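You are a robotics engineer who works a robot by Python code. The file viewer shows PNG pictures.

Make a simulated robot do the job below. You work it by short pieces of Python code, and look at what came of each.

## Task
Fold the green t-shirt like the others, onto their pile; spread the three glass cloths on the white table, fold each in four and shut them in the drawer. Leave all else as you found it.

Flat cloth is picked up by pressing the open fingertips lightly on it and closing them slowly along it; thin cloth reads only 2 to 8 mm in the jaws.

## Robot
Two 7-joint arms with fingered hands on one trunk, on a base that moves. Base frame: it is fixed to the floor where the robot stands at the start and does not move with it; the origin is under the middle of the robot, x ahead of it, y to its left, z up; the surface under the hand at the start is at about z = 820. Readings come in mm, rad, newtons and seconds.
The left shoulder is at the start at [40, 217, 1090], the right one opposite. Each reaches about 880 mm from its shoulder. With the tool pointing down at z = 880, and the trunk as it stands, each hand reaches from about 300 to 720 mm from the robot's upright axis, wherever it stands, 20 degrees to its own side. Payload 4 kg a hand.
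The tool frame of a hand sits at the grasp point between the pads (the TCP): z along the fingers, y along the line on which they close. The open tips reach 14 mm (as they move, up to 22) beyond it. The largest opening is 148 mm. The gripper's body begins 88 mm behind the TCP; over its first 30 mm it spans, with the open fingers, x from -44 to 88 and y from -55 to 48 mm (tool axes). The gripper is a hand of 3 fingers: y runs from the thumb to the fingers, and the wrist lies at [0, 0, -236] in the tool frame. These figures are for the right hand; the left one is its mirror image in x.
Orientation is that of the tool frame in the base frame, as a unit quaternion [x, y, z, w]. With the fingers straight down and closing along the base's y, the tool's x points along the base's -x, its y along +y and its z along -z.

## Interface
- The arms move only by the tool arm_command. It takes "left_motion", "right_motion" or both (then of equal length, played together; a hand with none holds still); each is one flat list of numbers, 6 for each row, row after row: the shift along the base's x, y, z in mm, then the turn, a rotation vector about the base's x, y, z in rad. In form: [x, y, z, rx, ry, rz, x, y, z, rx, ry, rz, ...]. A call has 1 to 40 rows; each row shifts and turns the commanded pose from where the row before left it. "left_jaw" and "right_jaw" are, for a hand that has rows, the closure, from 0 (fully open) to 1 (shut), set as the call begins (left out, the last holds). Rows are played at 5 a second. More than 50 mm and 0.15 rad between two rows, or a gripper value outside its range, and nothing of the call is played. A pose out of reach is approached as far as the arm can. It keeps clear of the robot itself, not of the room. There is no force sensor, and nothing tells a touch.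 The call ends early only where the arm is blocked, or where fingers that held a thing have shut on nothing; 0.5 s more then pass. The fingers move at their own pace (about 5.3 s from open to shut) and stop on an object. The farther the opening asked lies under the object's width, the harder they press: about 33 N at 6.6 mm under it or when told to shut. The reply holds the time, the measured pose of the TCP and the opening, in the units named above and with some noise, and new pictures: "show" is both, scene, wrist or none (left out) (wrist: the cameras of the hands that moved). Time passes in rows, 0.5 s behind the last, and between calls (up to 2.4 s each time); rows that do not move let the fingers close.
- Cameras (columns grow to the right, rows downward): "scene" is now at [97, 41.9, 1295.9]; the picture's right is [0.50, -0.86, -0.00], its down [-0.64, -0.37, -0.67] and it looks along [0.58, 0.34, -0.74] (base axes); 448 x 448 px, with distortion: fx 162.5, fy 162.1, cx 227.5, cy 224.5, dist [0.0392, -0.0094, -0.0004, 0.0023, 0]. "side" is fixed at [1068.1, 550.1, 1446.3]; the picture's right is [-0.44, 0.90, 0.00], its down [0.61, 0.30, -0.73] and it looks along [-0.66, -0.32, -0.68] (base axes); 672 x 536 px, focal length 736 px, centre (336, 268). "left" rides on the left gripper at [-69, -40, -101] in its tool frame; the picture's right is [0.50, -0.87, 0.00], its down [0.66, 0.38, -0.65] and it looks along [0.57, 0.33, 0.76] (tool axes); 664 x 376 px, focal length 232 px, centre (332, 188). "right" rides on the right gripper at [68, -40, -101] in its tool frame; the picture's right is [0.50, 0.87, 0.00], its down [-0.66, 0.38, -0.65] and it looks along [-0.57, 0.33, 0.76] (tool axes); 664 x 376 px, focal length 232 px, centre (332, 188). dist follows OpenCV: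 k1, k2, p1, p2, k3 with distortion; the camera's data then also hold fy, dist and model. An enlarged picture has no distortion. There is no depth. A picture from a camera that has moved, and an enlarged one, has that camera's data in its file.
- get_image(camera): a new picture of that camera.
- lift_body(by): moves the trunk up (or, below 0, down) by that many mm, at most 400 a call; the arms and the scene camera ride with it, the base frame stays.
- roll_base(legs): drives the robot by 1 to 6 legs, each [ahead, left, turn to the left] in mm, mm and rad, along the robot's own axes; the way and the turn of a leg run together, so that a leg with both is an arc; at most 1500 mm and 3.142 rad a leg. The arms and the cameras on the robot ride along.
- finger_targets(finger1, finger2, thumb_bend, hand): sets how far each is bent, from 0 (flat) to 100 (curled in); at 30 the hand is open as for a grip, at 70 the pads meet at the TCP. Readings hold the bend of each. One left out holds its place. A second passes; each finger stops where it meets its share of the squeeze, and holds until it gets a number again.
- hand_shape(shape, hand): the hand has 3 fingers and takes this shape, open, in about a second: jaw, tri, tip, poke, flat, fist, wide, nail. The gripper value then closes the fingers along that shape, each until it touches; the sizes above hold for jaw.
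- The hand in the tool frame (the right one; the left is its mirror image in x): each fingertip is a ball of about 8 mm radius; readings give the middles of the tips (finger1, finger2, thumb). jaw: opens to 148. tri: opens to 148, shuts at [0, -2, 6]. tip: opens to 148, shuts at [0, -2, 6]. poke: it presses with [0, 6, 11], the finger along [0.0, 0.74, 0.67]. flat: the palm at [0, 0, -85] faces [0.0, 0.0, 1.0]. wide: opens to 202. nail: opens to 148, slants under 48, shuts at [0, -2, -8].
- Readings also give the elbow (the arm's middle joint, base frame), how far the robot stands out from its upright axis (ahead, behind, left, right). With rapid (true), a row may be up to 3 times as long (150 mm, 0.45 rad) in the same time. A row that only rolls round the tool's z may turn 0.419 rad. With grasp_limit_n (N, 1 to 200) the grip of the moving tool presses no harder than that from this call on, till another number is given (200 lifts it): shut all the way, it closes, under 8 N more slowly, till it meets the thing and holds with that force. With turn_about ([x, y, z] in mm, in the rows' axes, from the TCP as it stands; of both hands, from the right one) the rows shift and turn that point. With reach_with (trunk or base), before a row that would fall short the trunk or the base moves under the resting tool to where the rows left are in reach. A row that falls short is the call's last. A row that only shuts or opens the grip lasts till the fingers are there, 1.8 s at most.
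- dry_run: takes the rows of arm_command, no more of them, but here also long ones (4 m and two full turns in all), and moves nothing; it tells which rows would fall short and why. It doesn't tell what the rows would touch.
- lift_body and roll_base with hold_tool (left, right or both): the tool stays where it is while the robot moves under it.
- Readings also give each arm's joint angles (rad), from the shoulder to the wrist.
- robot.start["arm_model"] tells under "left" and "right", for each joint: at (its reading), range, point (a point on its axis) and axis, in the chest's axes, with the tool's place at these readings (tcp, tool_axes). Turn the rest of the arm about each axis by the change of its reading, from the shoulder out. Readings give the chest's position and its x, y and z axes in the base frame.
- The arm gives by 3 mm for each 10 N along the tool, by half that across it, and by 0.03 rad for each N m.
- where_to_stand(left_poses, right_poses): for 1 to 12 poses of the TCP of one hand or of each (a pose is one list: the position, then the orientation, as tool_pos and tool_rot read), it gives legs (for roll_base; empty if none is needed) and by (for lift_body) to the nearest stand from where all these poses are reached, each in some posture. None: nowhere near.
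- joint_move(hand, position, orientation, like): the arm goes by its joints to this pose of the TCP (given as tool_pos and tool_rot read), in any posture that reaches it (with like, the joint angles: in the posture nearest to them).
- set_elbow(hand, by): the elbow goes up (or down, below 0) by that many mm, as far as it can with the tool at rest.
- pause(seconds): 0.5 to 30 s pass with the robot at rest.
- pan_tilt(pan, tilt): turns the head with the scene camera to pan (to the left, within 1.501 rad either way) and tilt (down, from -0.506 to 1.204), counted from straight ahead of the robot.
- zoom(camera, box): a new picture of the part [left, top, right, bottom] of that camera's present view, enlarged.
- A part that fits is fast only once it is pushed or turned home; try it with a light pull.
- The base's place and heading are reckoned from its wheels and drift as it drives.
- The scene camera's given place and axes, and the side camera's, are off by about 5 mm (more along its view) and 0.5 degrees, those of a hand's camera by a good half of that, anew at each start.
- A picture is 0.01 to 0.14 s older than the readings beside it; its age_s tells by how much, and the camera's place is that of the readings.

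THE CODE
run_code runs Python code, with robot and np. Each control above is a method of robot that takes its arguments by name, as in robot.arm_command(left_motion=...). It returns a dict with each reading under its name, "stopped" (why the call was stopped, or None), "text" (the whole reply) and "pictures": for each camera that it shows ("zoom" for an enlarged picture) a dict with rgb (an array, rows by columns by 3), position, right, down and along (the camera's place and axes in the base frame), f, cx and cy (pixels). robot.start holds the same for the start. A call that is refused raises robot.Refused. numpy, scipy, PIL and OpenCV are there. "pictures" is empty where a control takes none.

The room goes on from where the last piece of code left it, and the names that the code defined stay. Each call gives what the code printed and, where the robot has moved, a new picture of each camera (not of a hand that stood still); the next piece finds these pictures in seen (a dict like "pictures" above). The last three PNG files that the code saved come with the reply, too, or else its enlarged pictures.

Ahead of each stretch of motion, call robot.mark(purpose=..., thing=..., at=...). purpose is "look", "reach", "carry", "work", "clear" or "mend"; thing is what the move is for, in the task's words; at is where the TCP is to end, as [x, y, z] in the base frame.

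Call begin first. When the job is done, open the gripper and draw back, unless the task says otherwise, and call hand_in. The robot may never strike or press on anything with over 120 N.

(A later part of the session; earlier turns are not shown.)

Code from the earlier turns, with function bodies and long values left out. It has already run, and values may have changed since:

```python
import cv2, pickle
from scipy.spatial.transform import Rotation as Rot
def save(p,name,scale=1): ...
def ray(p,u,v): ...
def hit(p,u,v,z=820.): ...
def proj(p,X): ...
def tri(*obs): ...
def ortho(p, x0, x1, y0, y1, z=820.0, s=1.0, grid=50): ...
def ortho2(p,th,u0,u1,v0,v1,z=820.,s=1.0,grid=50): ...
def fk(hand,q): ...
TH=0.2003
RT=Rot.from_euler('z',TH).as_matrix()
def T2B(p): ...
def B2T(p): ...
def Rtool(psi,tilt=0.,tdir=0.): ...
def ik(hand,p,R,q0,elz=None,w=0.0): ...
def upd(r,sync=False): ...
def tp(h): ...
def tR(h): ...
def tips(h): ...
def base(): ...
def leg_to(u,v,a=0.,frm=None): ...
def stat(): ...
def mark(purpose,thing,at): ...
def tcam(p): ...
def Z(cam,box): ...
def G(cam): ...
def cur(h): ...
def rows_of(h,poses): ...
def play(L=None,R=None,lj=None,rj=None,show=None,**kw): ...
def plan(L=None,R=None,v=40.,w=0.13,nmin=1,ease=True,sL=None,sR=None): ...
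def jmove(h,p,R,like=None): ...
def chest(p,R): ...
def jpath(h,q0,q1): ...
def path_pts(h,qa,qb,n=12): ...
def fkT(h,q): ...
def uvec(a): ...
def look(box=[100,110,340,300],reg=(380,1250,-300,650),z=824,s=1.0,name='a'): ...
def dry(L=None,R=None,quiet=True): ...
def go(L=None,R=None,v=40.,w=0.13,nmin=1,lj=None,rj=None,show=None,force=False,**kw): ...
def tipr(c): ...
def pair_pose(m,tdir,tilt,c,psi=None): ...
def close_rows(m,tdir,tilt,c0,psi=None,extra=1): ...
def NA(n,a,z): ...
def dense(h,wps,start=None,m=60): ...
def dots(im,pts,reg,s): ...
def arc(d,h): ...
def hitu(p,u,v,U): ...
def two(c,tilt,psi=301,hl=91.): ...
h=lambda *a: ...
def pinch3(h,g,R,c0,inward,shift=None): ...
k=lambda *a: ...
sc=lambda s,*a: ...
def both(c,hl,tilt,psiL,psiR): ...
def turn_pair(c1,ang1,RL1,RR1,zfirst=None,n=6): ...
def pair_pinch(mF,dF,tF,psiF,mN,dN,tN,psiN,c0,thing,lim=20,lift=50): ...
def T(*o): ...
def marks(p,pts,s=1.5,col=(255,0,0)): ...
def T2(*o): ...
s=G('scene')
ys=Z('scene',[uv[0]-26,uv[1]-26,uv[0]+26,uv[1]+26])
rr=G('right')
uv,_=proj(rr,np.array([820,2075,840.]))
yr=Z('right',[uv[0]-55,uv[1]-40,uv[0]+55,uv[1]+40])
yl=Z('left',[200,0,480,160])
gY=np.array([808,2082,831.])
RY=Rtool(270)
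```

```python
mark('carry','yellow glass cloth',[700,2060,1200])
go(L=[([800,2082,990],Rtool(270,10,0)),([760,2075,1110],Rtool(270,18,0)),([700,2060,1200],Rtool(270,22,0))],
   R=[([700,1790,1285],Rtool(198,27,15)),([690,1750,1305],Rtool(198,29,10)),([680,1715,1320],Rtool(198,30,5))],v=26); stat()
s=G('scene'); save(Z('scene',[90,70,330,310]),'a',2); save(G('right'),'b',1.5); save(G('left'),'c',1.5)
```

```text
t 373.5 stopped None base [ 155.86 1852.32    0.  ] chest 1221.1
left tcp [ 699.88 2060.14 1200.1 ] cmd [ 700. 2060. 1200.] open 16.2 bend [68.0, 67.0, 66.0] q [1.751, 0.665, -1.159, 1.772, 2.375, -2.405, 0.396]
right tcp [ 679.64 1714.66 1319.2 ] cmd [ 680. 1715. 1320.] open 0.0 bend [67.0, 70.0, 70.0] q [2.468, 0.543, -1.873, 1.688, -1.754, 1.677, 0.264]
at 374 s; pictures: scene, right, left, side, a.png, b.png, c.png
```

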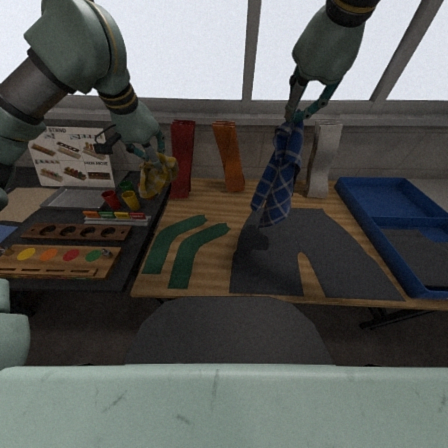

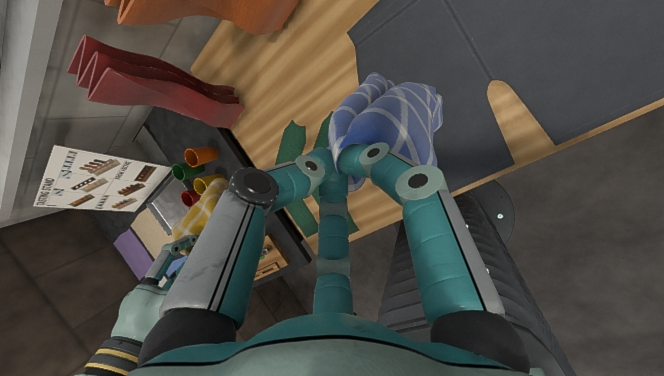

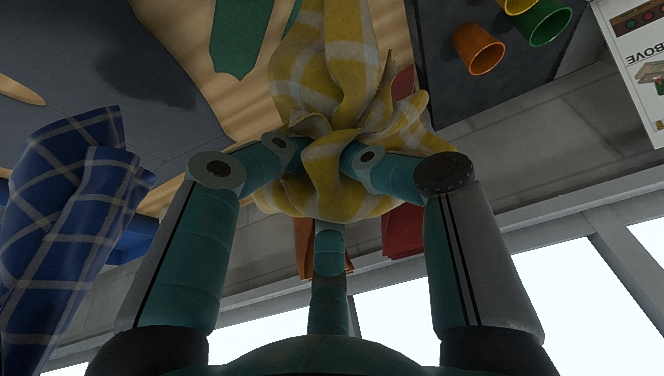

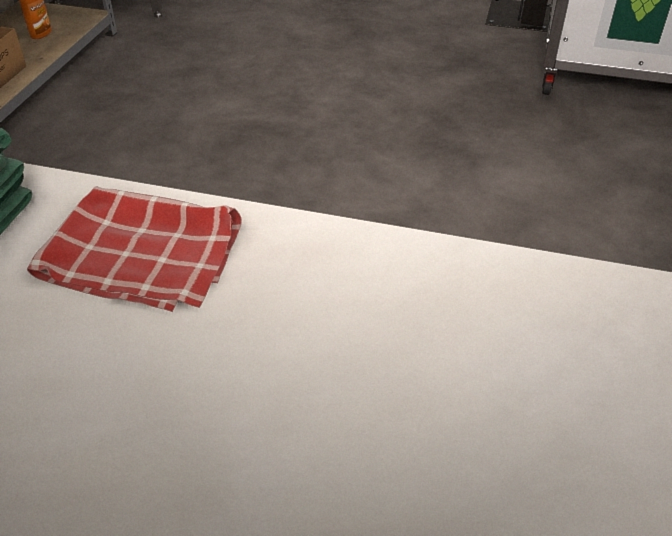

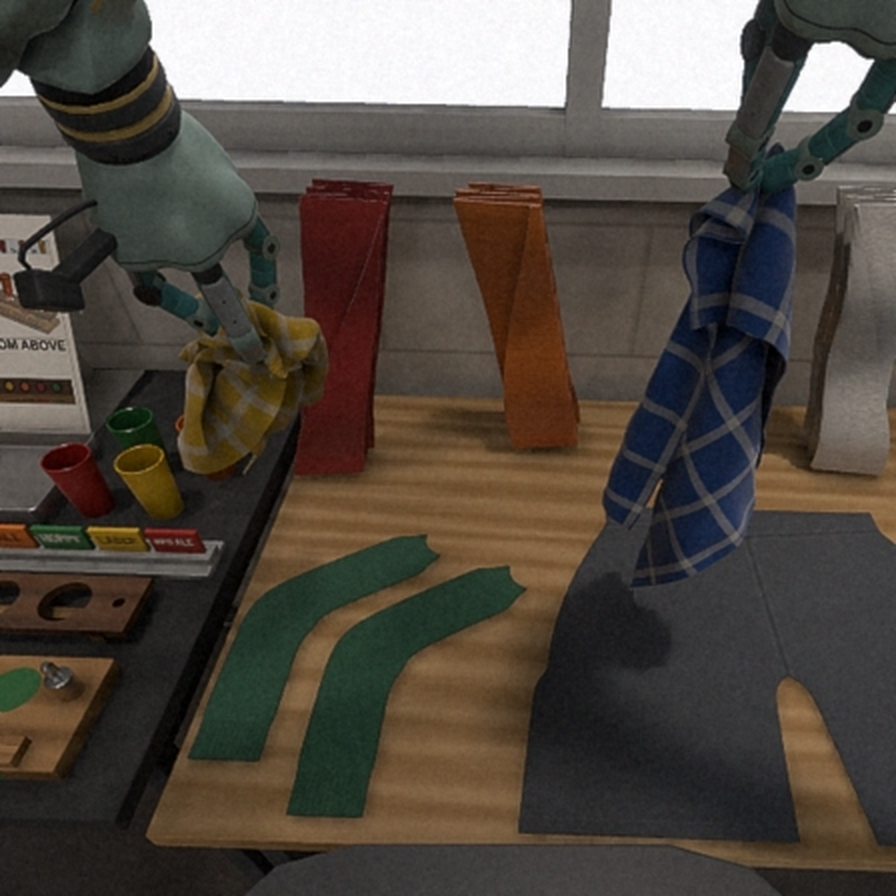

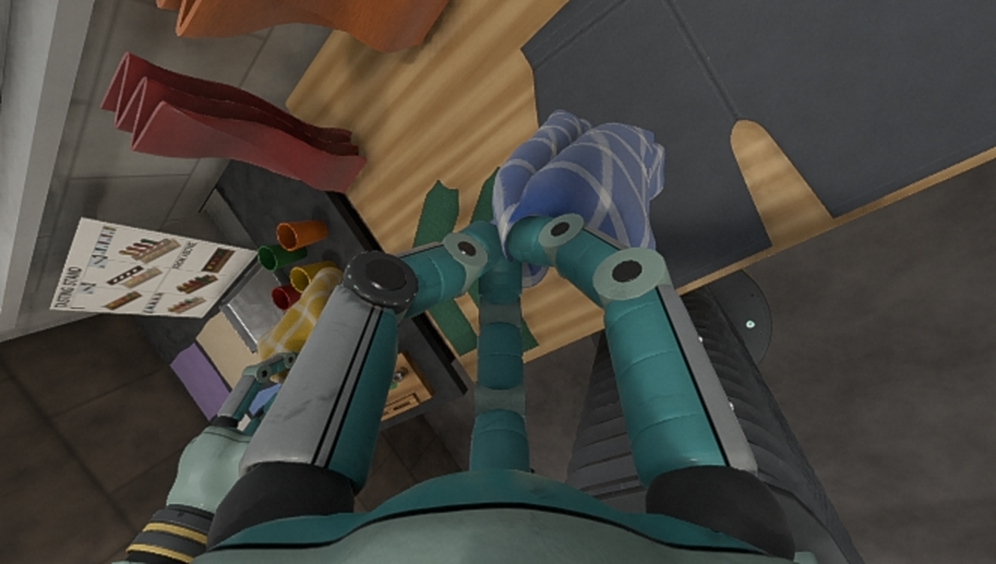

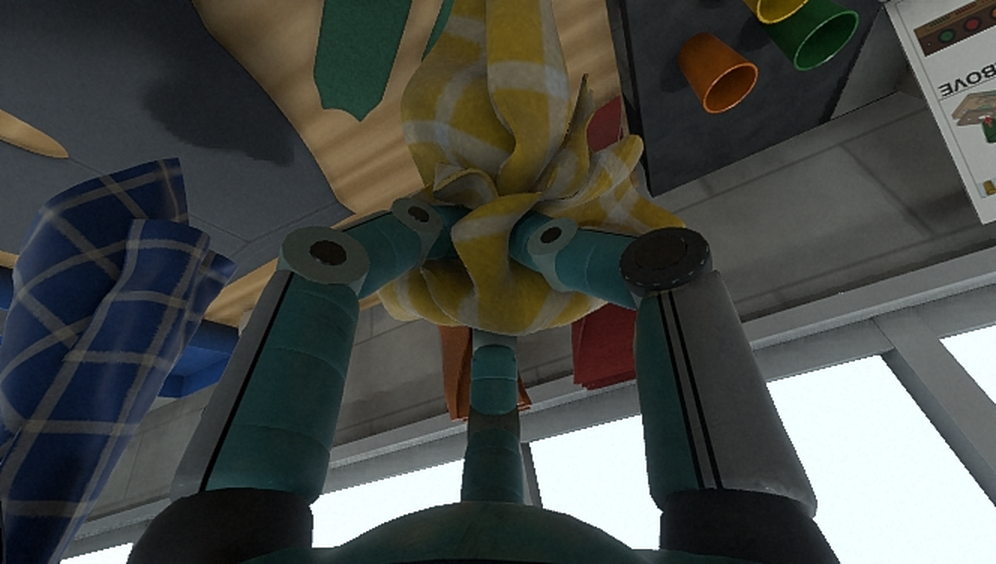

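```python
mark('carry','blue and yellow glass cloths',[640,300,1250])
l1=leg_to(100,1250,0); l2=leg_to(105,290,0,frm=[100,1250,0])
r=upd(robot.roll_base(legs=[l1,l2]),True); print(r['stopped']); stat()
s=G('scene'); save(ortho(s,330,1250,-400,950,z=821,s=0.75,grid=100),'a')
save(Z('scene',[110,80,330,300]),'b',2); save(G('side'),'c',1.5)
```

```text
None
t 382.9 stopped None base [ 99.14 310.89  -0.01] chest 1221.1
left tcp [ 644.01  513.33 1199.5 ] cmd [ 644.01  513.33 1199.5 ] open 16.2 bend [68.0, 67.0, 66.0] q [1.749, 0.665, -1.159, 1.772, 2.374, -2.405, 0.396]
right tcp [ 620.69  168.27 1319.7 ] cmd [ 620.69  168.27 1319.7 ] open 0.0 bend [67.0, 70.0, 70.0] q [2.468, 0.543, -1.873, 1.686, -1.752, 1.679, 0.262]
at 384 s; pictures: scene, right, left, side, a.png, b.png, c.png
```

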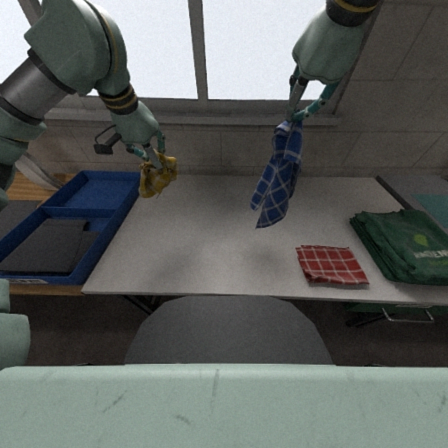

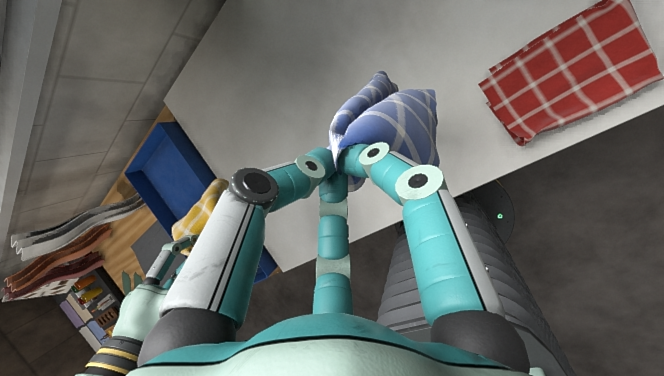

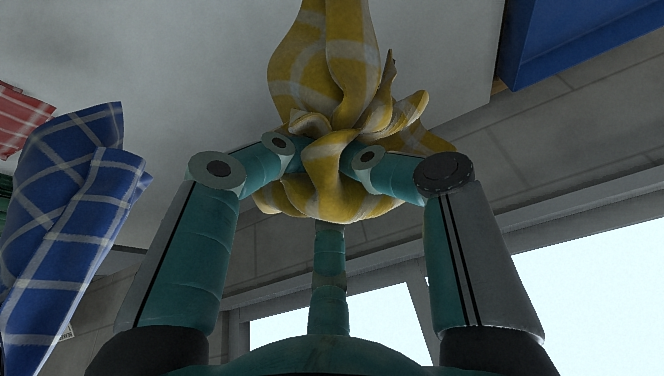

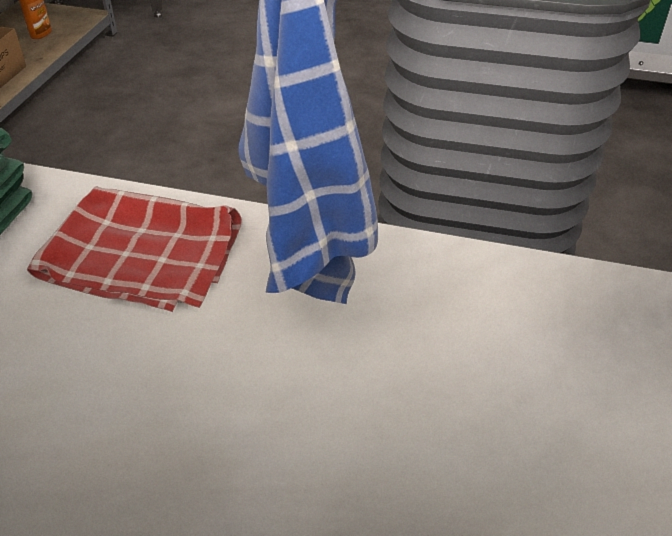

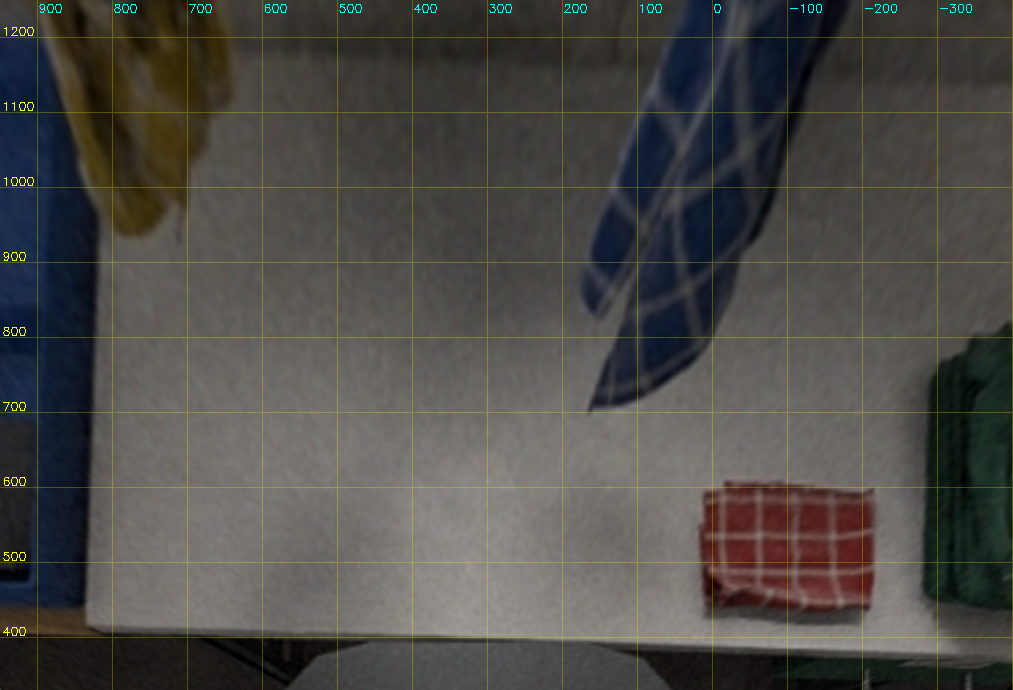

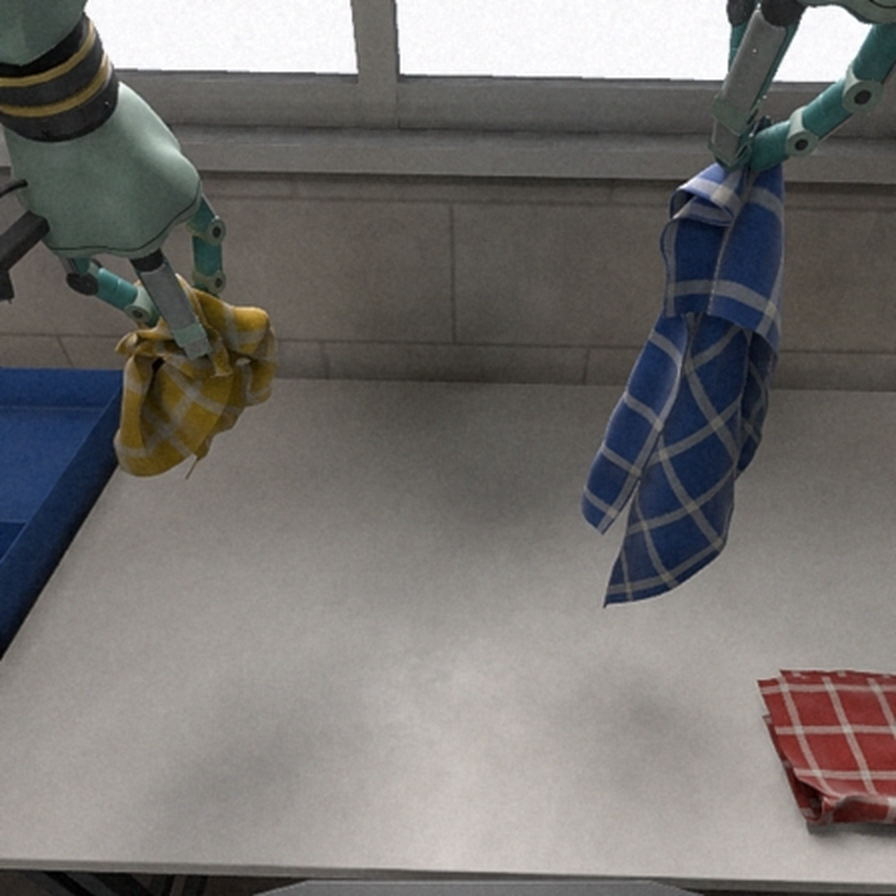

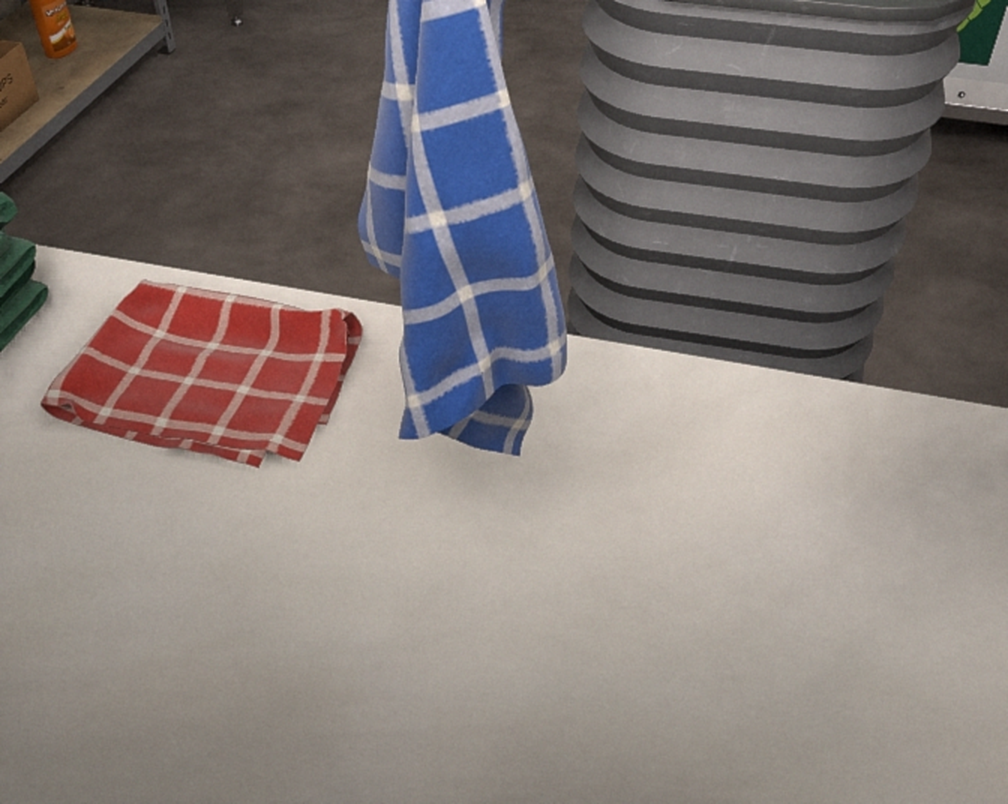

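```python
sd=Z('side',[0,150,300,390]); save(sd,'a',1.5)
sz=Z('scene',[285,230,385,305]); save(sz,'b',2)
rz=Z('right',[460,0,664,160]); save(rz,'c',1.5)
```

```text
at 386 s; pictures: a.png, b.png, c.png
```

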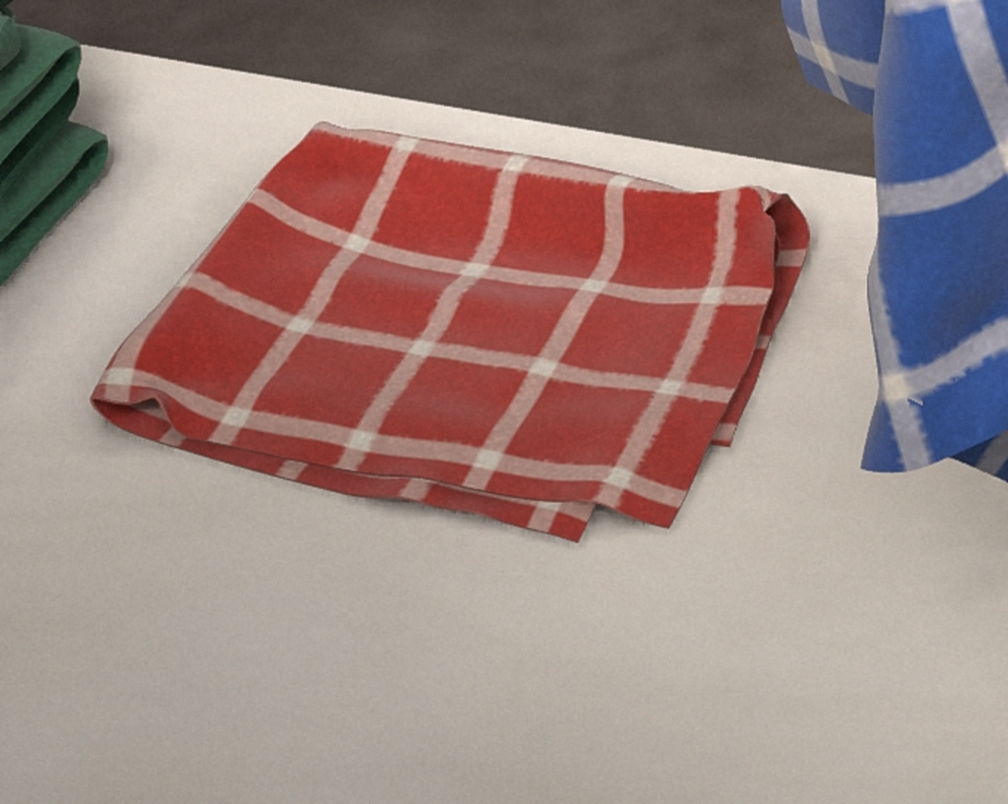

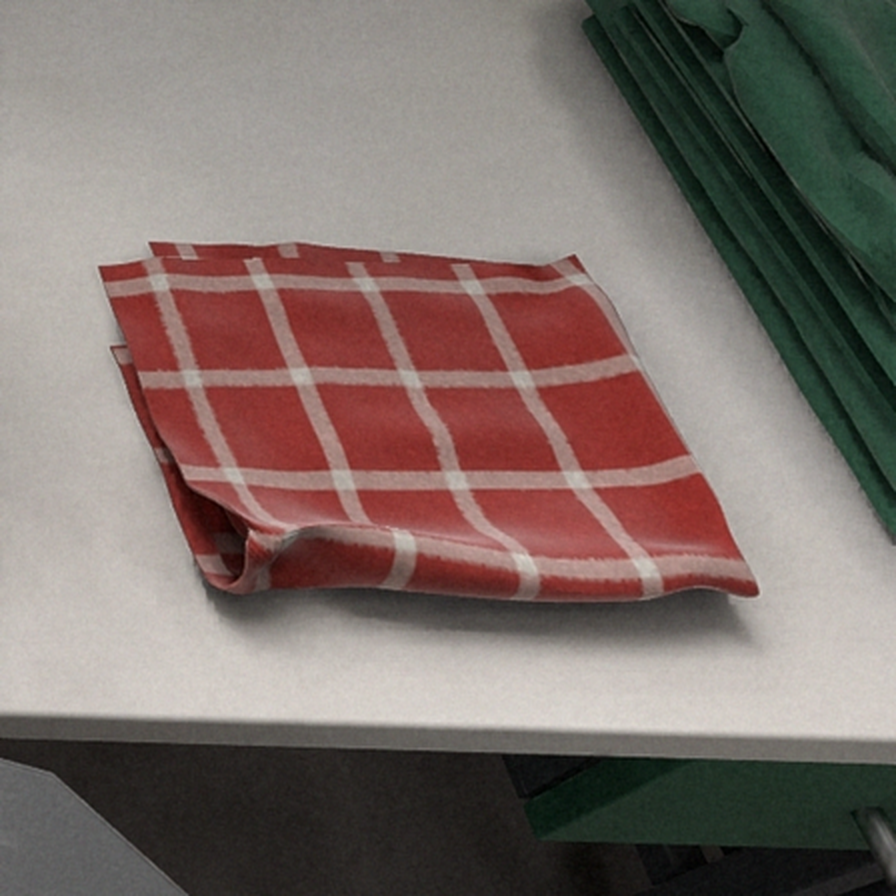

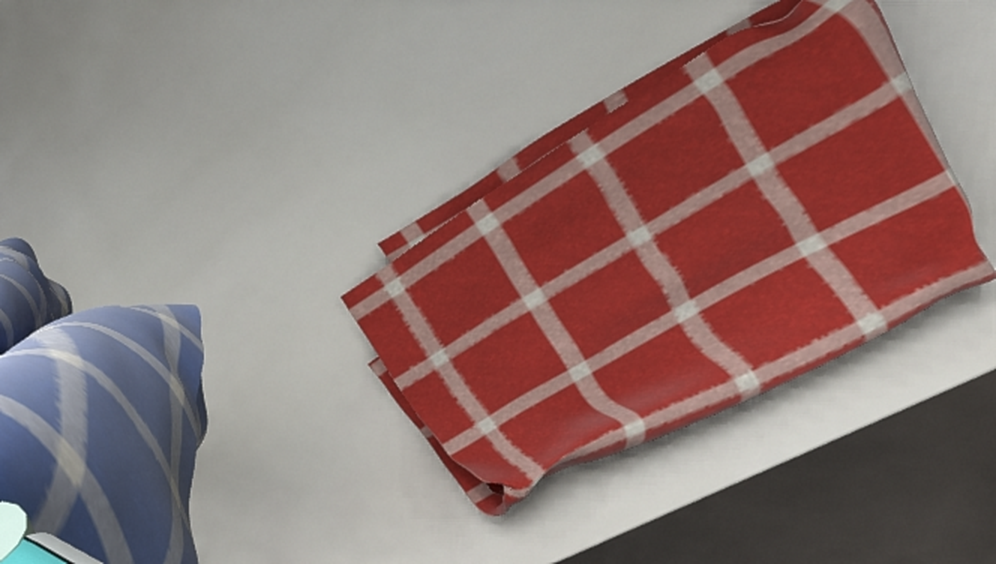

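```python
for nm,a,b,c,z in [('c1',(578,542),(150,242),(378,246),823),('c2',(733,445),(111,347),(369,364),823),('x',(421,347),(412,380),(640,236),835)]:
    print(nm,hit(sd,a[0]/1.5,a[1]/1.5,z).round(1),hit(sz,b[0]/2,b[1]/2,z).round(1),hit(rz,c[0]/1.5,c[1]/1.5,z).round(1))
S=G('side'); 
def edge_side(S,xs):
    out=[]
    for x in xs:
        col=S['rgb'][:,x].astype(float).mean(1); y0=int(160+x*0.165)
        seg=np.diff(cv2.GaussianBlur(col[y0-15:y0+15].reshape(-1,1),(1,3),0).ravel()); y=y0-15+np.argmax(seg)+1
        out.append(hit(S,x+.5,y,821))
    return np.array(out)
e=edge_side(S,[40,80,440,500,560,620,660]); print(e.round(1)); print(np.polyfit(e[:,1],e[:,0],1))
z1=Z('scene',[70,260,170,320]); save(z1,'a',1.5)
print(hit(sz,0,712/2,821),hit(sz,448,742/2,821))
print(hit(rz,555/1.5,563/1.5,821),hit(rz,995/1.5,368/1.5,821))
```

```text
c1 [628.8 -10.  823. ] [607.3 -14.1 823. ] [610. -19. 823.]
c2 [569.4  24.4 823. ] [551.   20.4 823. ] [554.5  15.  823. ]
x [ 561.1 -101.3  835. ] [527.1 -99.9 835. ] [ 536.3 -108.3  835. ]
[[ 403.2 -320.   821. ]
 [ 404.  -254.6  821. ]
 [ 404.8  270.6  821. ]
 [ 404.9  348.9  821. ]
 [ 407.   424.9  821. ]
 [ 407.1  498.4  821. ]
 [ 405.9  546.3  821. ]]
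[  0.  404.5]
[394.1  106.89 821.  ] [ 381.09 -229.66  821.  ]
[391.73  -7.92 821.  ] [ 385.22 -194.19  821.  ]
at 386 s; pictures: a.png
```

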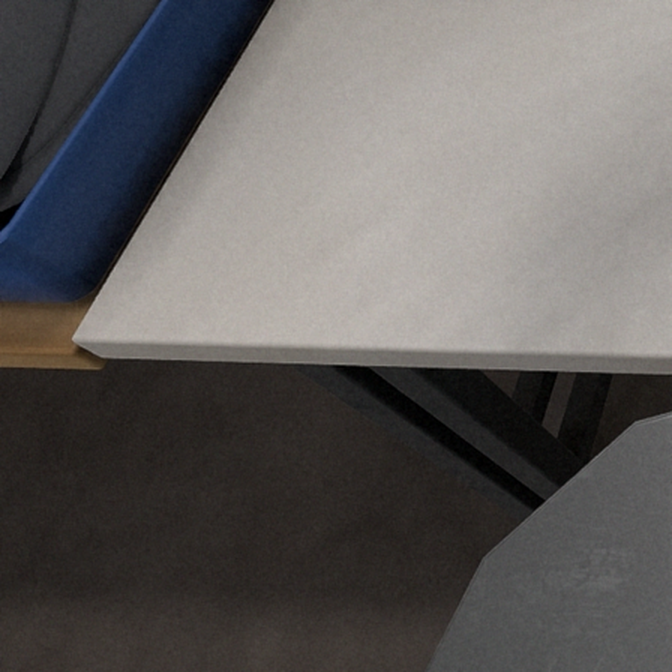

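```python
RT0=RT.copy(); TH0=TH
OFF=np.zeros(3)
def set_frame(ddeg,t):
    """p_new = Rz(d) p_old + t"""
    global RT,TH,OFF
    Rz=Rot.from_euler('z',np.radians(ddeg)).as_matrix()
    OFF=Rz@OFF+np.r_[t,0]; RT=RT@Rz.T; TH=TH-np.radians(ddeg)
def T2B(p): return RT@(np.asarray(p,float)-OFF)
def B2T(p): return RT.T@np.asarray(p,float)+OFF
def tcam(p):
    q=dict(p); side=np.linalg.norm(np.array(p['position'])-[1068.1,550.1,1446.3])<1
    M=RT0 if side else RT
    for k in ('position','right','down','along'): q[k]=M.T@np.array(p[k])
    if not side: q['position']=q['position']+OFF
    return q
set_frame(1.8,[17,-11.5]); stat()
s=G('scene'); S=G('side')
bs=Z('scene',[235,170,305,240]); bd=Z('side',[220,150,420,330]); bl=Z('left',[0,80,180,240])
save(Z('scene',[130,140,190,205]),'a',2); save(Z('left',[240,0,470,230]),'b',1.5); save(Z('right',[150,160,260,270]),'c',1.5)
```

```text
t 382.9 stopped None base [106.32 302.35   0.02] chest 1221.1
left tcp [ 644.57  521.8  1199.5 ] cmd [ 644.57  521.8  1199.5 ] open 16.2 bend [68.0, 67.0, 66.0] q [1.749, 0.665, -1.159, 1.772, 2.374, -2.405, 0.396]
right tcp [ 632.1   176.18 1319.7 ] cmd [ 632.1   176.18 1319.7 ] open 0.0 bend [67.0, 70.0, 70.0] q [2.468, 0.543, -1.873, 1.686, -1.752, 1.679, 0.262]
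at 386 s; pictures: a.png, b.png, c.png
```

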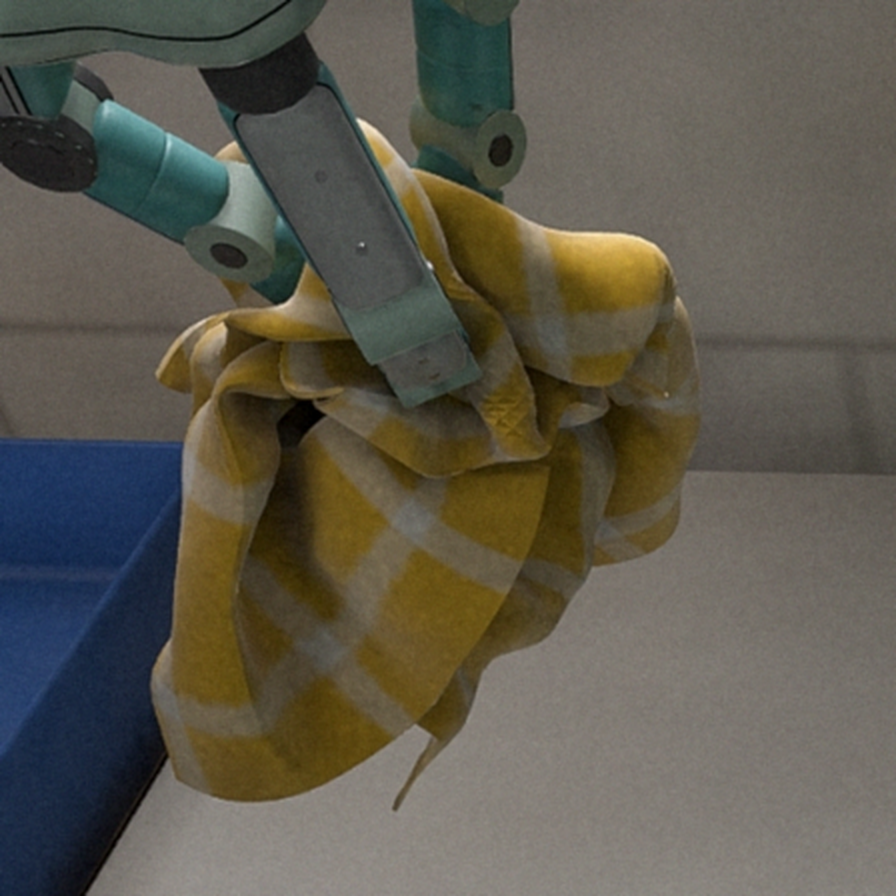

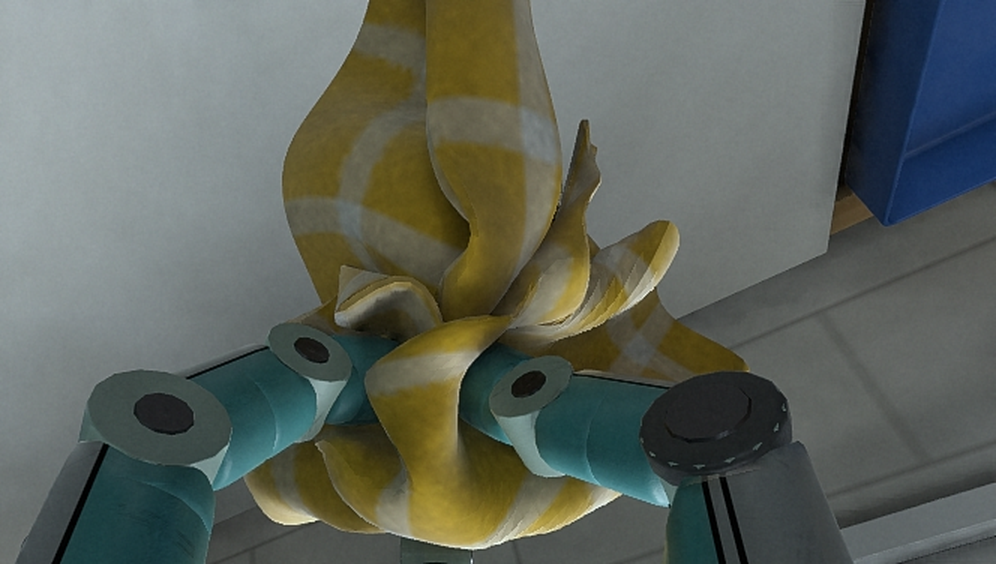

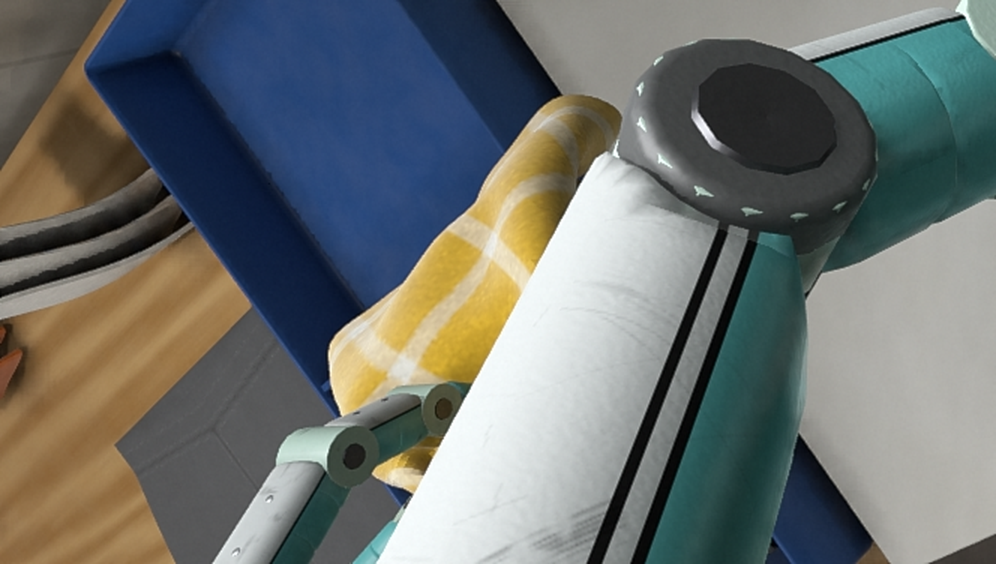

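```python
mark('carry','yellow glass cloth',[665,690,858])
go(L=[([570,650,1080],Rtool(270,15,0)),([535,690,985],Rtool(270,8,0)),([575,690,915],Rtool(270,4,0)),([630,690,872],Rtool(270,0,0)),([665,690,860],Rtool(270,0,0))],v=30); stat()
save(G('left'),'a',1.5)
s=G('scene'); uv,_=proj(s,np.array([620,690,830.])); save(Z('scene',[uv[0]-40,uv[1]-40,uv[0]+40,uv[1]+40]),'b',1.8)
```

```text
t 389.9 stopped None base [106.32 302.35   0.02] chest 1220.5
left tcp [664.   689.32 860.8 ] cmd [665. 690. 860.] open 16.1 bend [68.0, 67.0, 66.0] q [1.018, 0.728, -0.916, 1.239, 1.787, -2.056, -0.552]
right tcp [ 631.67  175.44 1319.8 ] cmd [ 632.1   176.18 1319.7 ] open 0.0 bend [67.0, 70.0, 70.0] q [2.47, 0.543, -1.873, 1.684, -1.752, 1.679, 0.26]
at 390 s; pictures: scene, left, side, a.png, b.png
```

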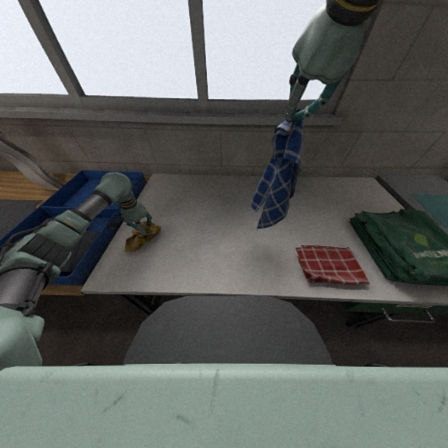

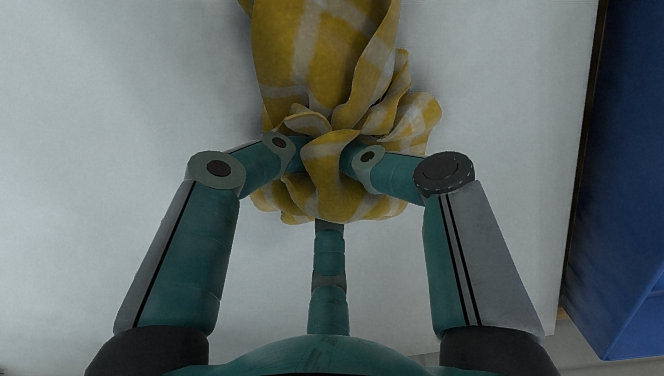

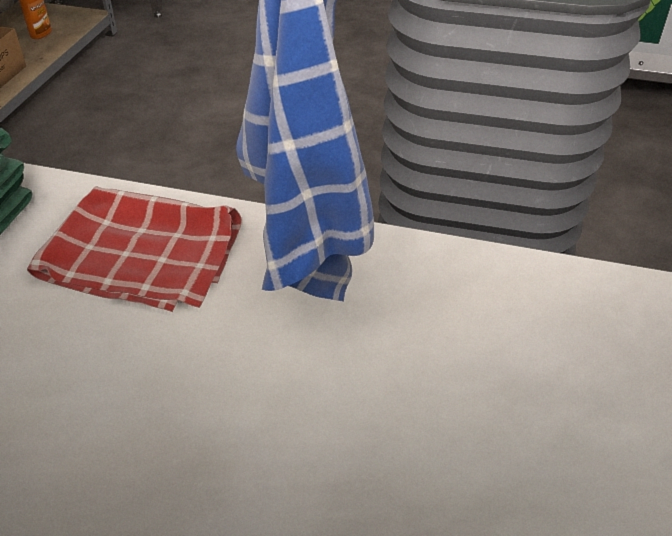

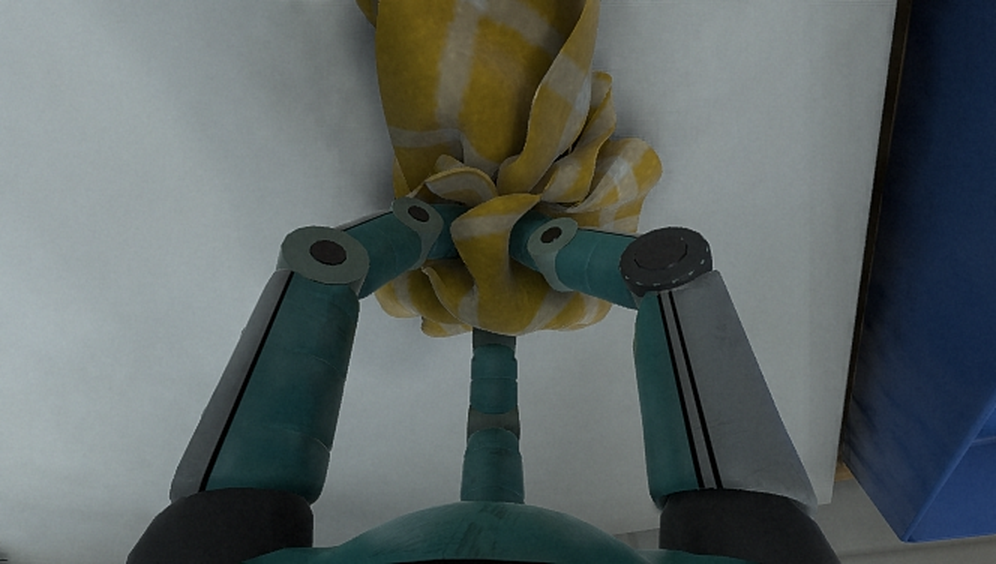

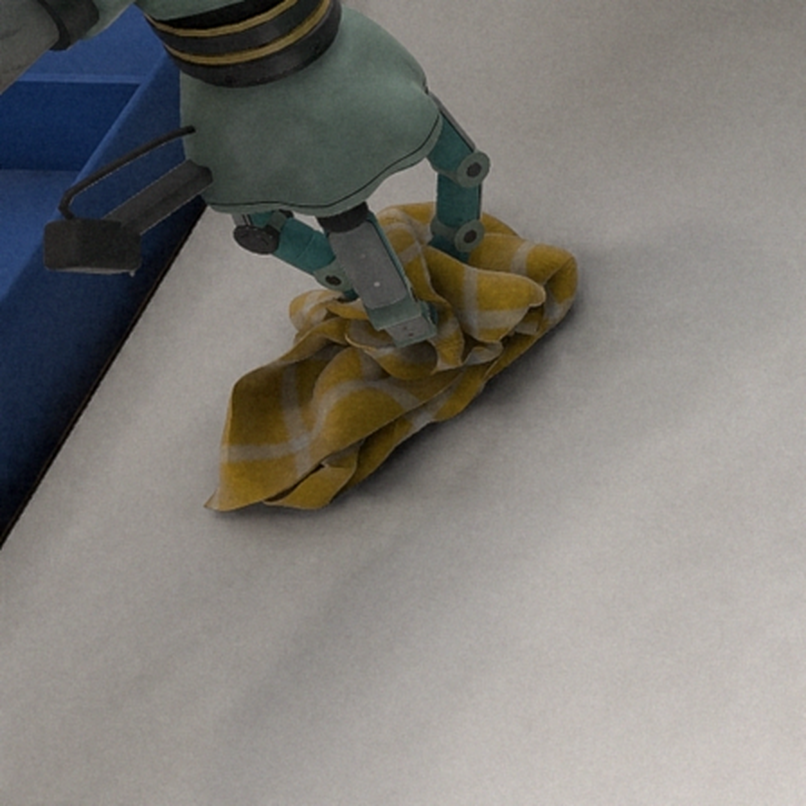

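```python
pL,RL=cur('left')
mark('clear','yellow glass cloth',pL+[0,-20,100])
play([(pL,RL)]*6+[(pL+[0,0,3*i],RL) for i in (1,2,3)],None,lj=0.58)
go(L=[pL+[0,0,50],(pL+[-10,-40,115],Rtool(255,10,-90))],v=25); stat()
bs=Z('scene',[240,185,295,240]); bd=Z('side',[240,200,400,328]); 
l=G('left'); uv,_=proj(l,np.array([630,190,950.])); print(uv)
save(bs,'a',2); save(bd,'b',1.5); save(l,'c',1.5)
```

```text
t 394.9 stopped None base [106.32 302.35   0.02] chest 1220.7
left tcp [654.61 649.74 974.2 ] cmd [655. 650. 975.] open 61.5 bend [53.0, 53.0, 53.0] q [1.183, 0.791, -0.901, 1.37, 2.197, -2.269, -0.56]
right tcp [ 632.09  175.57 1319.7 ] cmd [ 632.1   176.18 1319.7 ] open 0.0 bend [67.0, 70.0, 70.0] q [2.468, 0.543, -1.873, 1.684, -1.752, 1.679, 0.26]
[139.48 275.31]
at 395 s; pictures: scene, left, side, a.png, b.png, c.png
```

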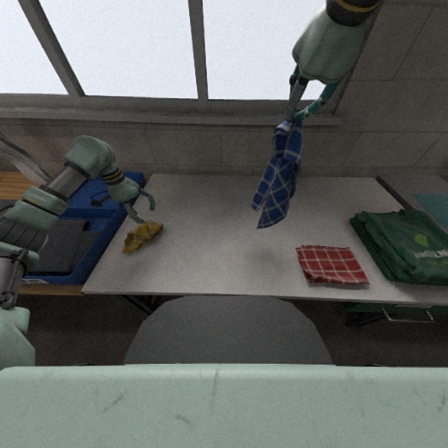

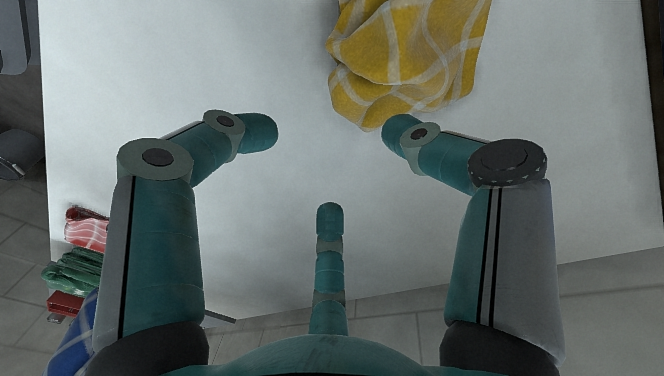

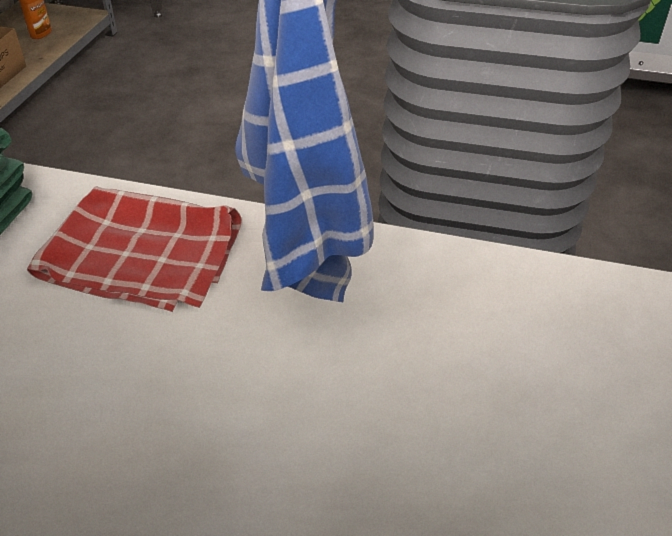

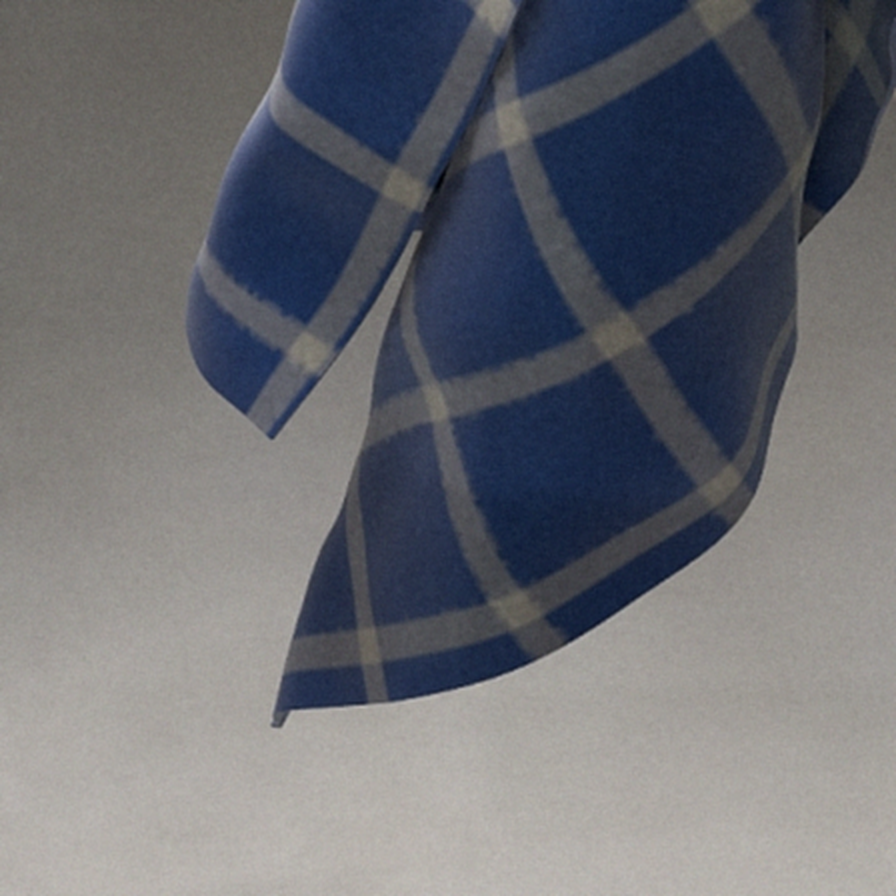

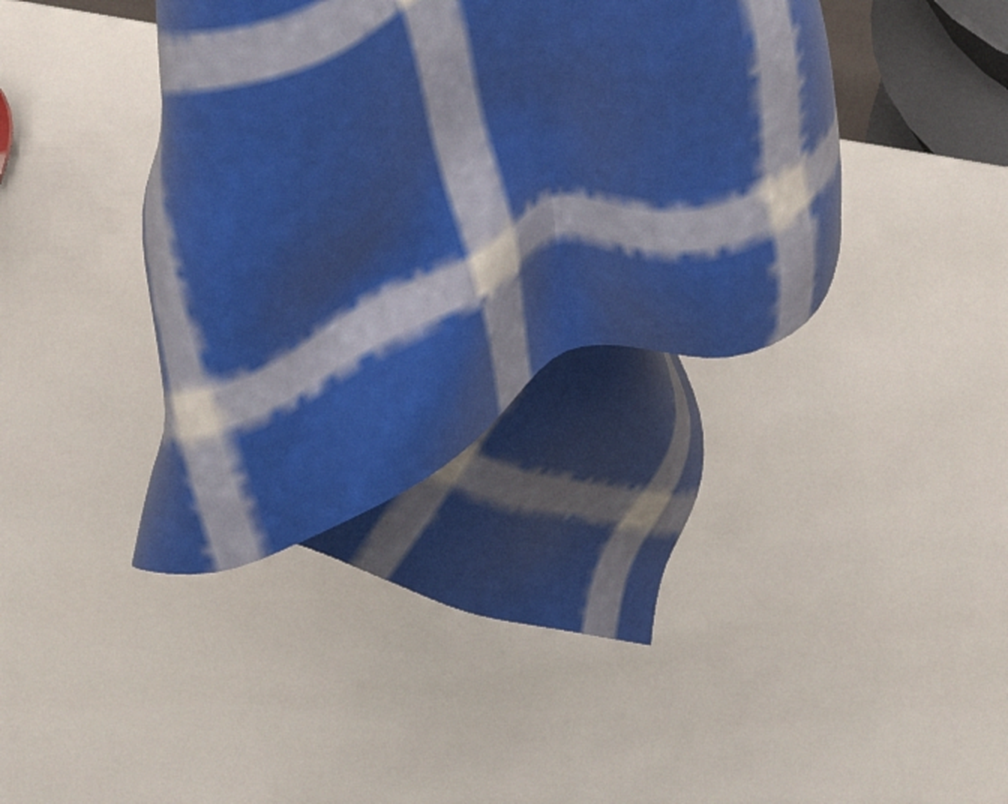

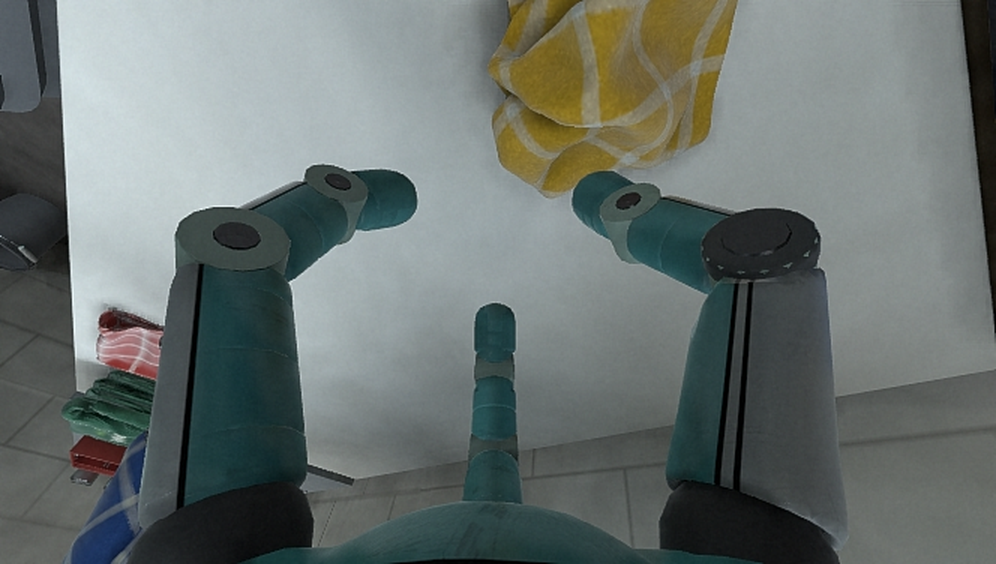

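```python
print('corner',T2((bs,2,277,725),(bd,1.5,652,644)))
print('x1',T2((bs,2,368,645),(bd,1.5,455,468)))
print('x1 edge',T2((bs,2,378,702),(bd,1.5,372,572)))
print('other corner?',T2((bs,2,272,438),(bd,1.5,133,566)))
X=hit(bd,133/1.5,566/1.5,980); print(X,proj(bs,X)[0]*2); X=hit(bd,133/1.5,566/1.5,1020); print(X,proj(bs,X)[0]*2);X=hit(bd,133/1.5,566/1.5,940); print(X,proj(bs,X)[0]*2)
r=G('right'); 
save(Z('right',[310,50,460,190]),'a',1.5); save(Z('scene',[235,110,325,240]),'b',2); save(Z('side',[200,0,420,330]),'c',1.5)
```

```text
corner (array([640.6, 197.3, 904.7]), [1.4, 1.4])
x1 (array([642.2, 171.9, 936.4]), [5.7, 5.7])
x1 edge (array([645.6, 161.6, 911.9]), [9.2, 9.2])
other corner? (array([702.6, 166.8, 958.6]), [32.4, 32.4])
[716.28 140.68 980.  ] [509.7  307.71]
[ 754.01  156.63 1020.  ] [455.2   84.69]
[678.55 124.73 940.  ] [563.38 527.34]
at 395 s; pictures: a.png, b.png, c.png
```

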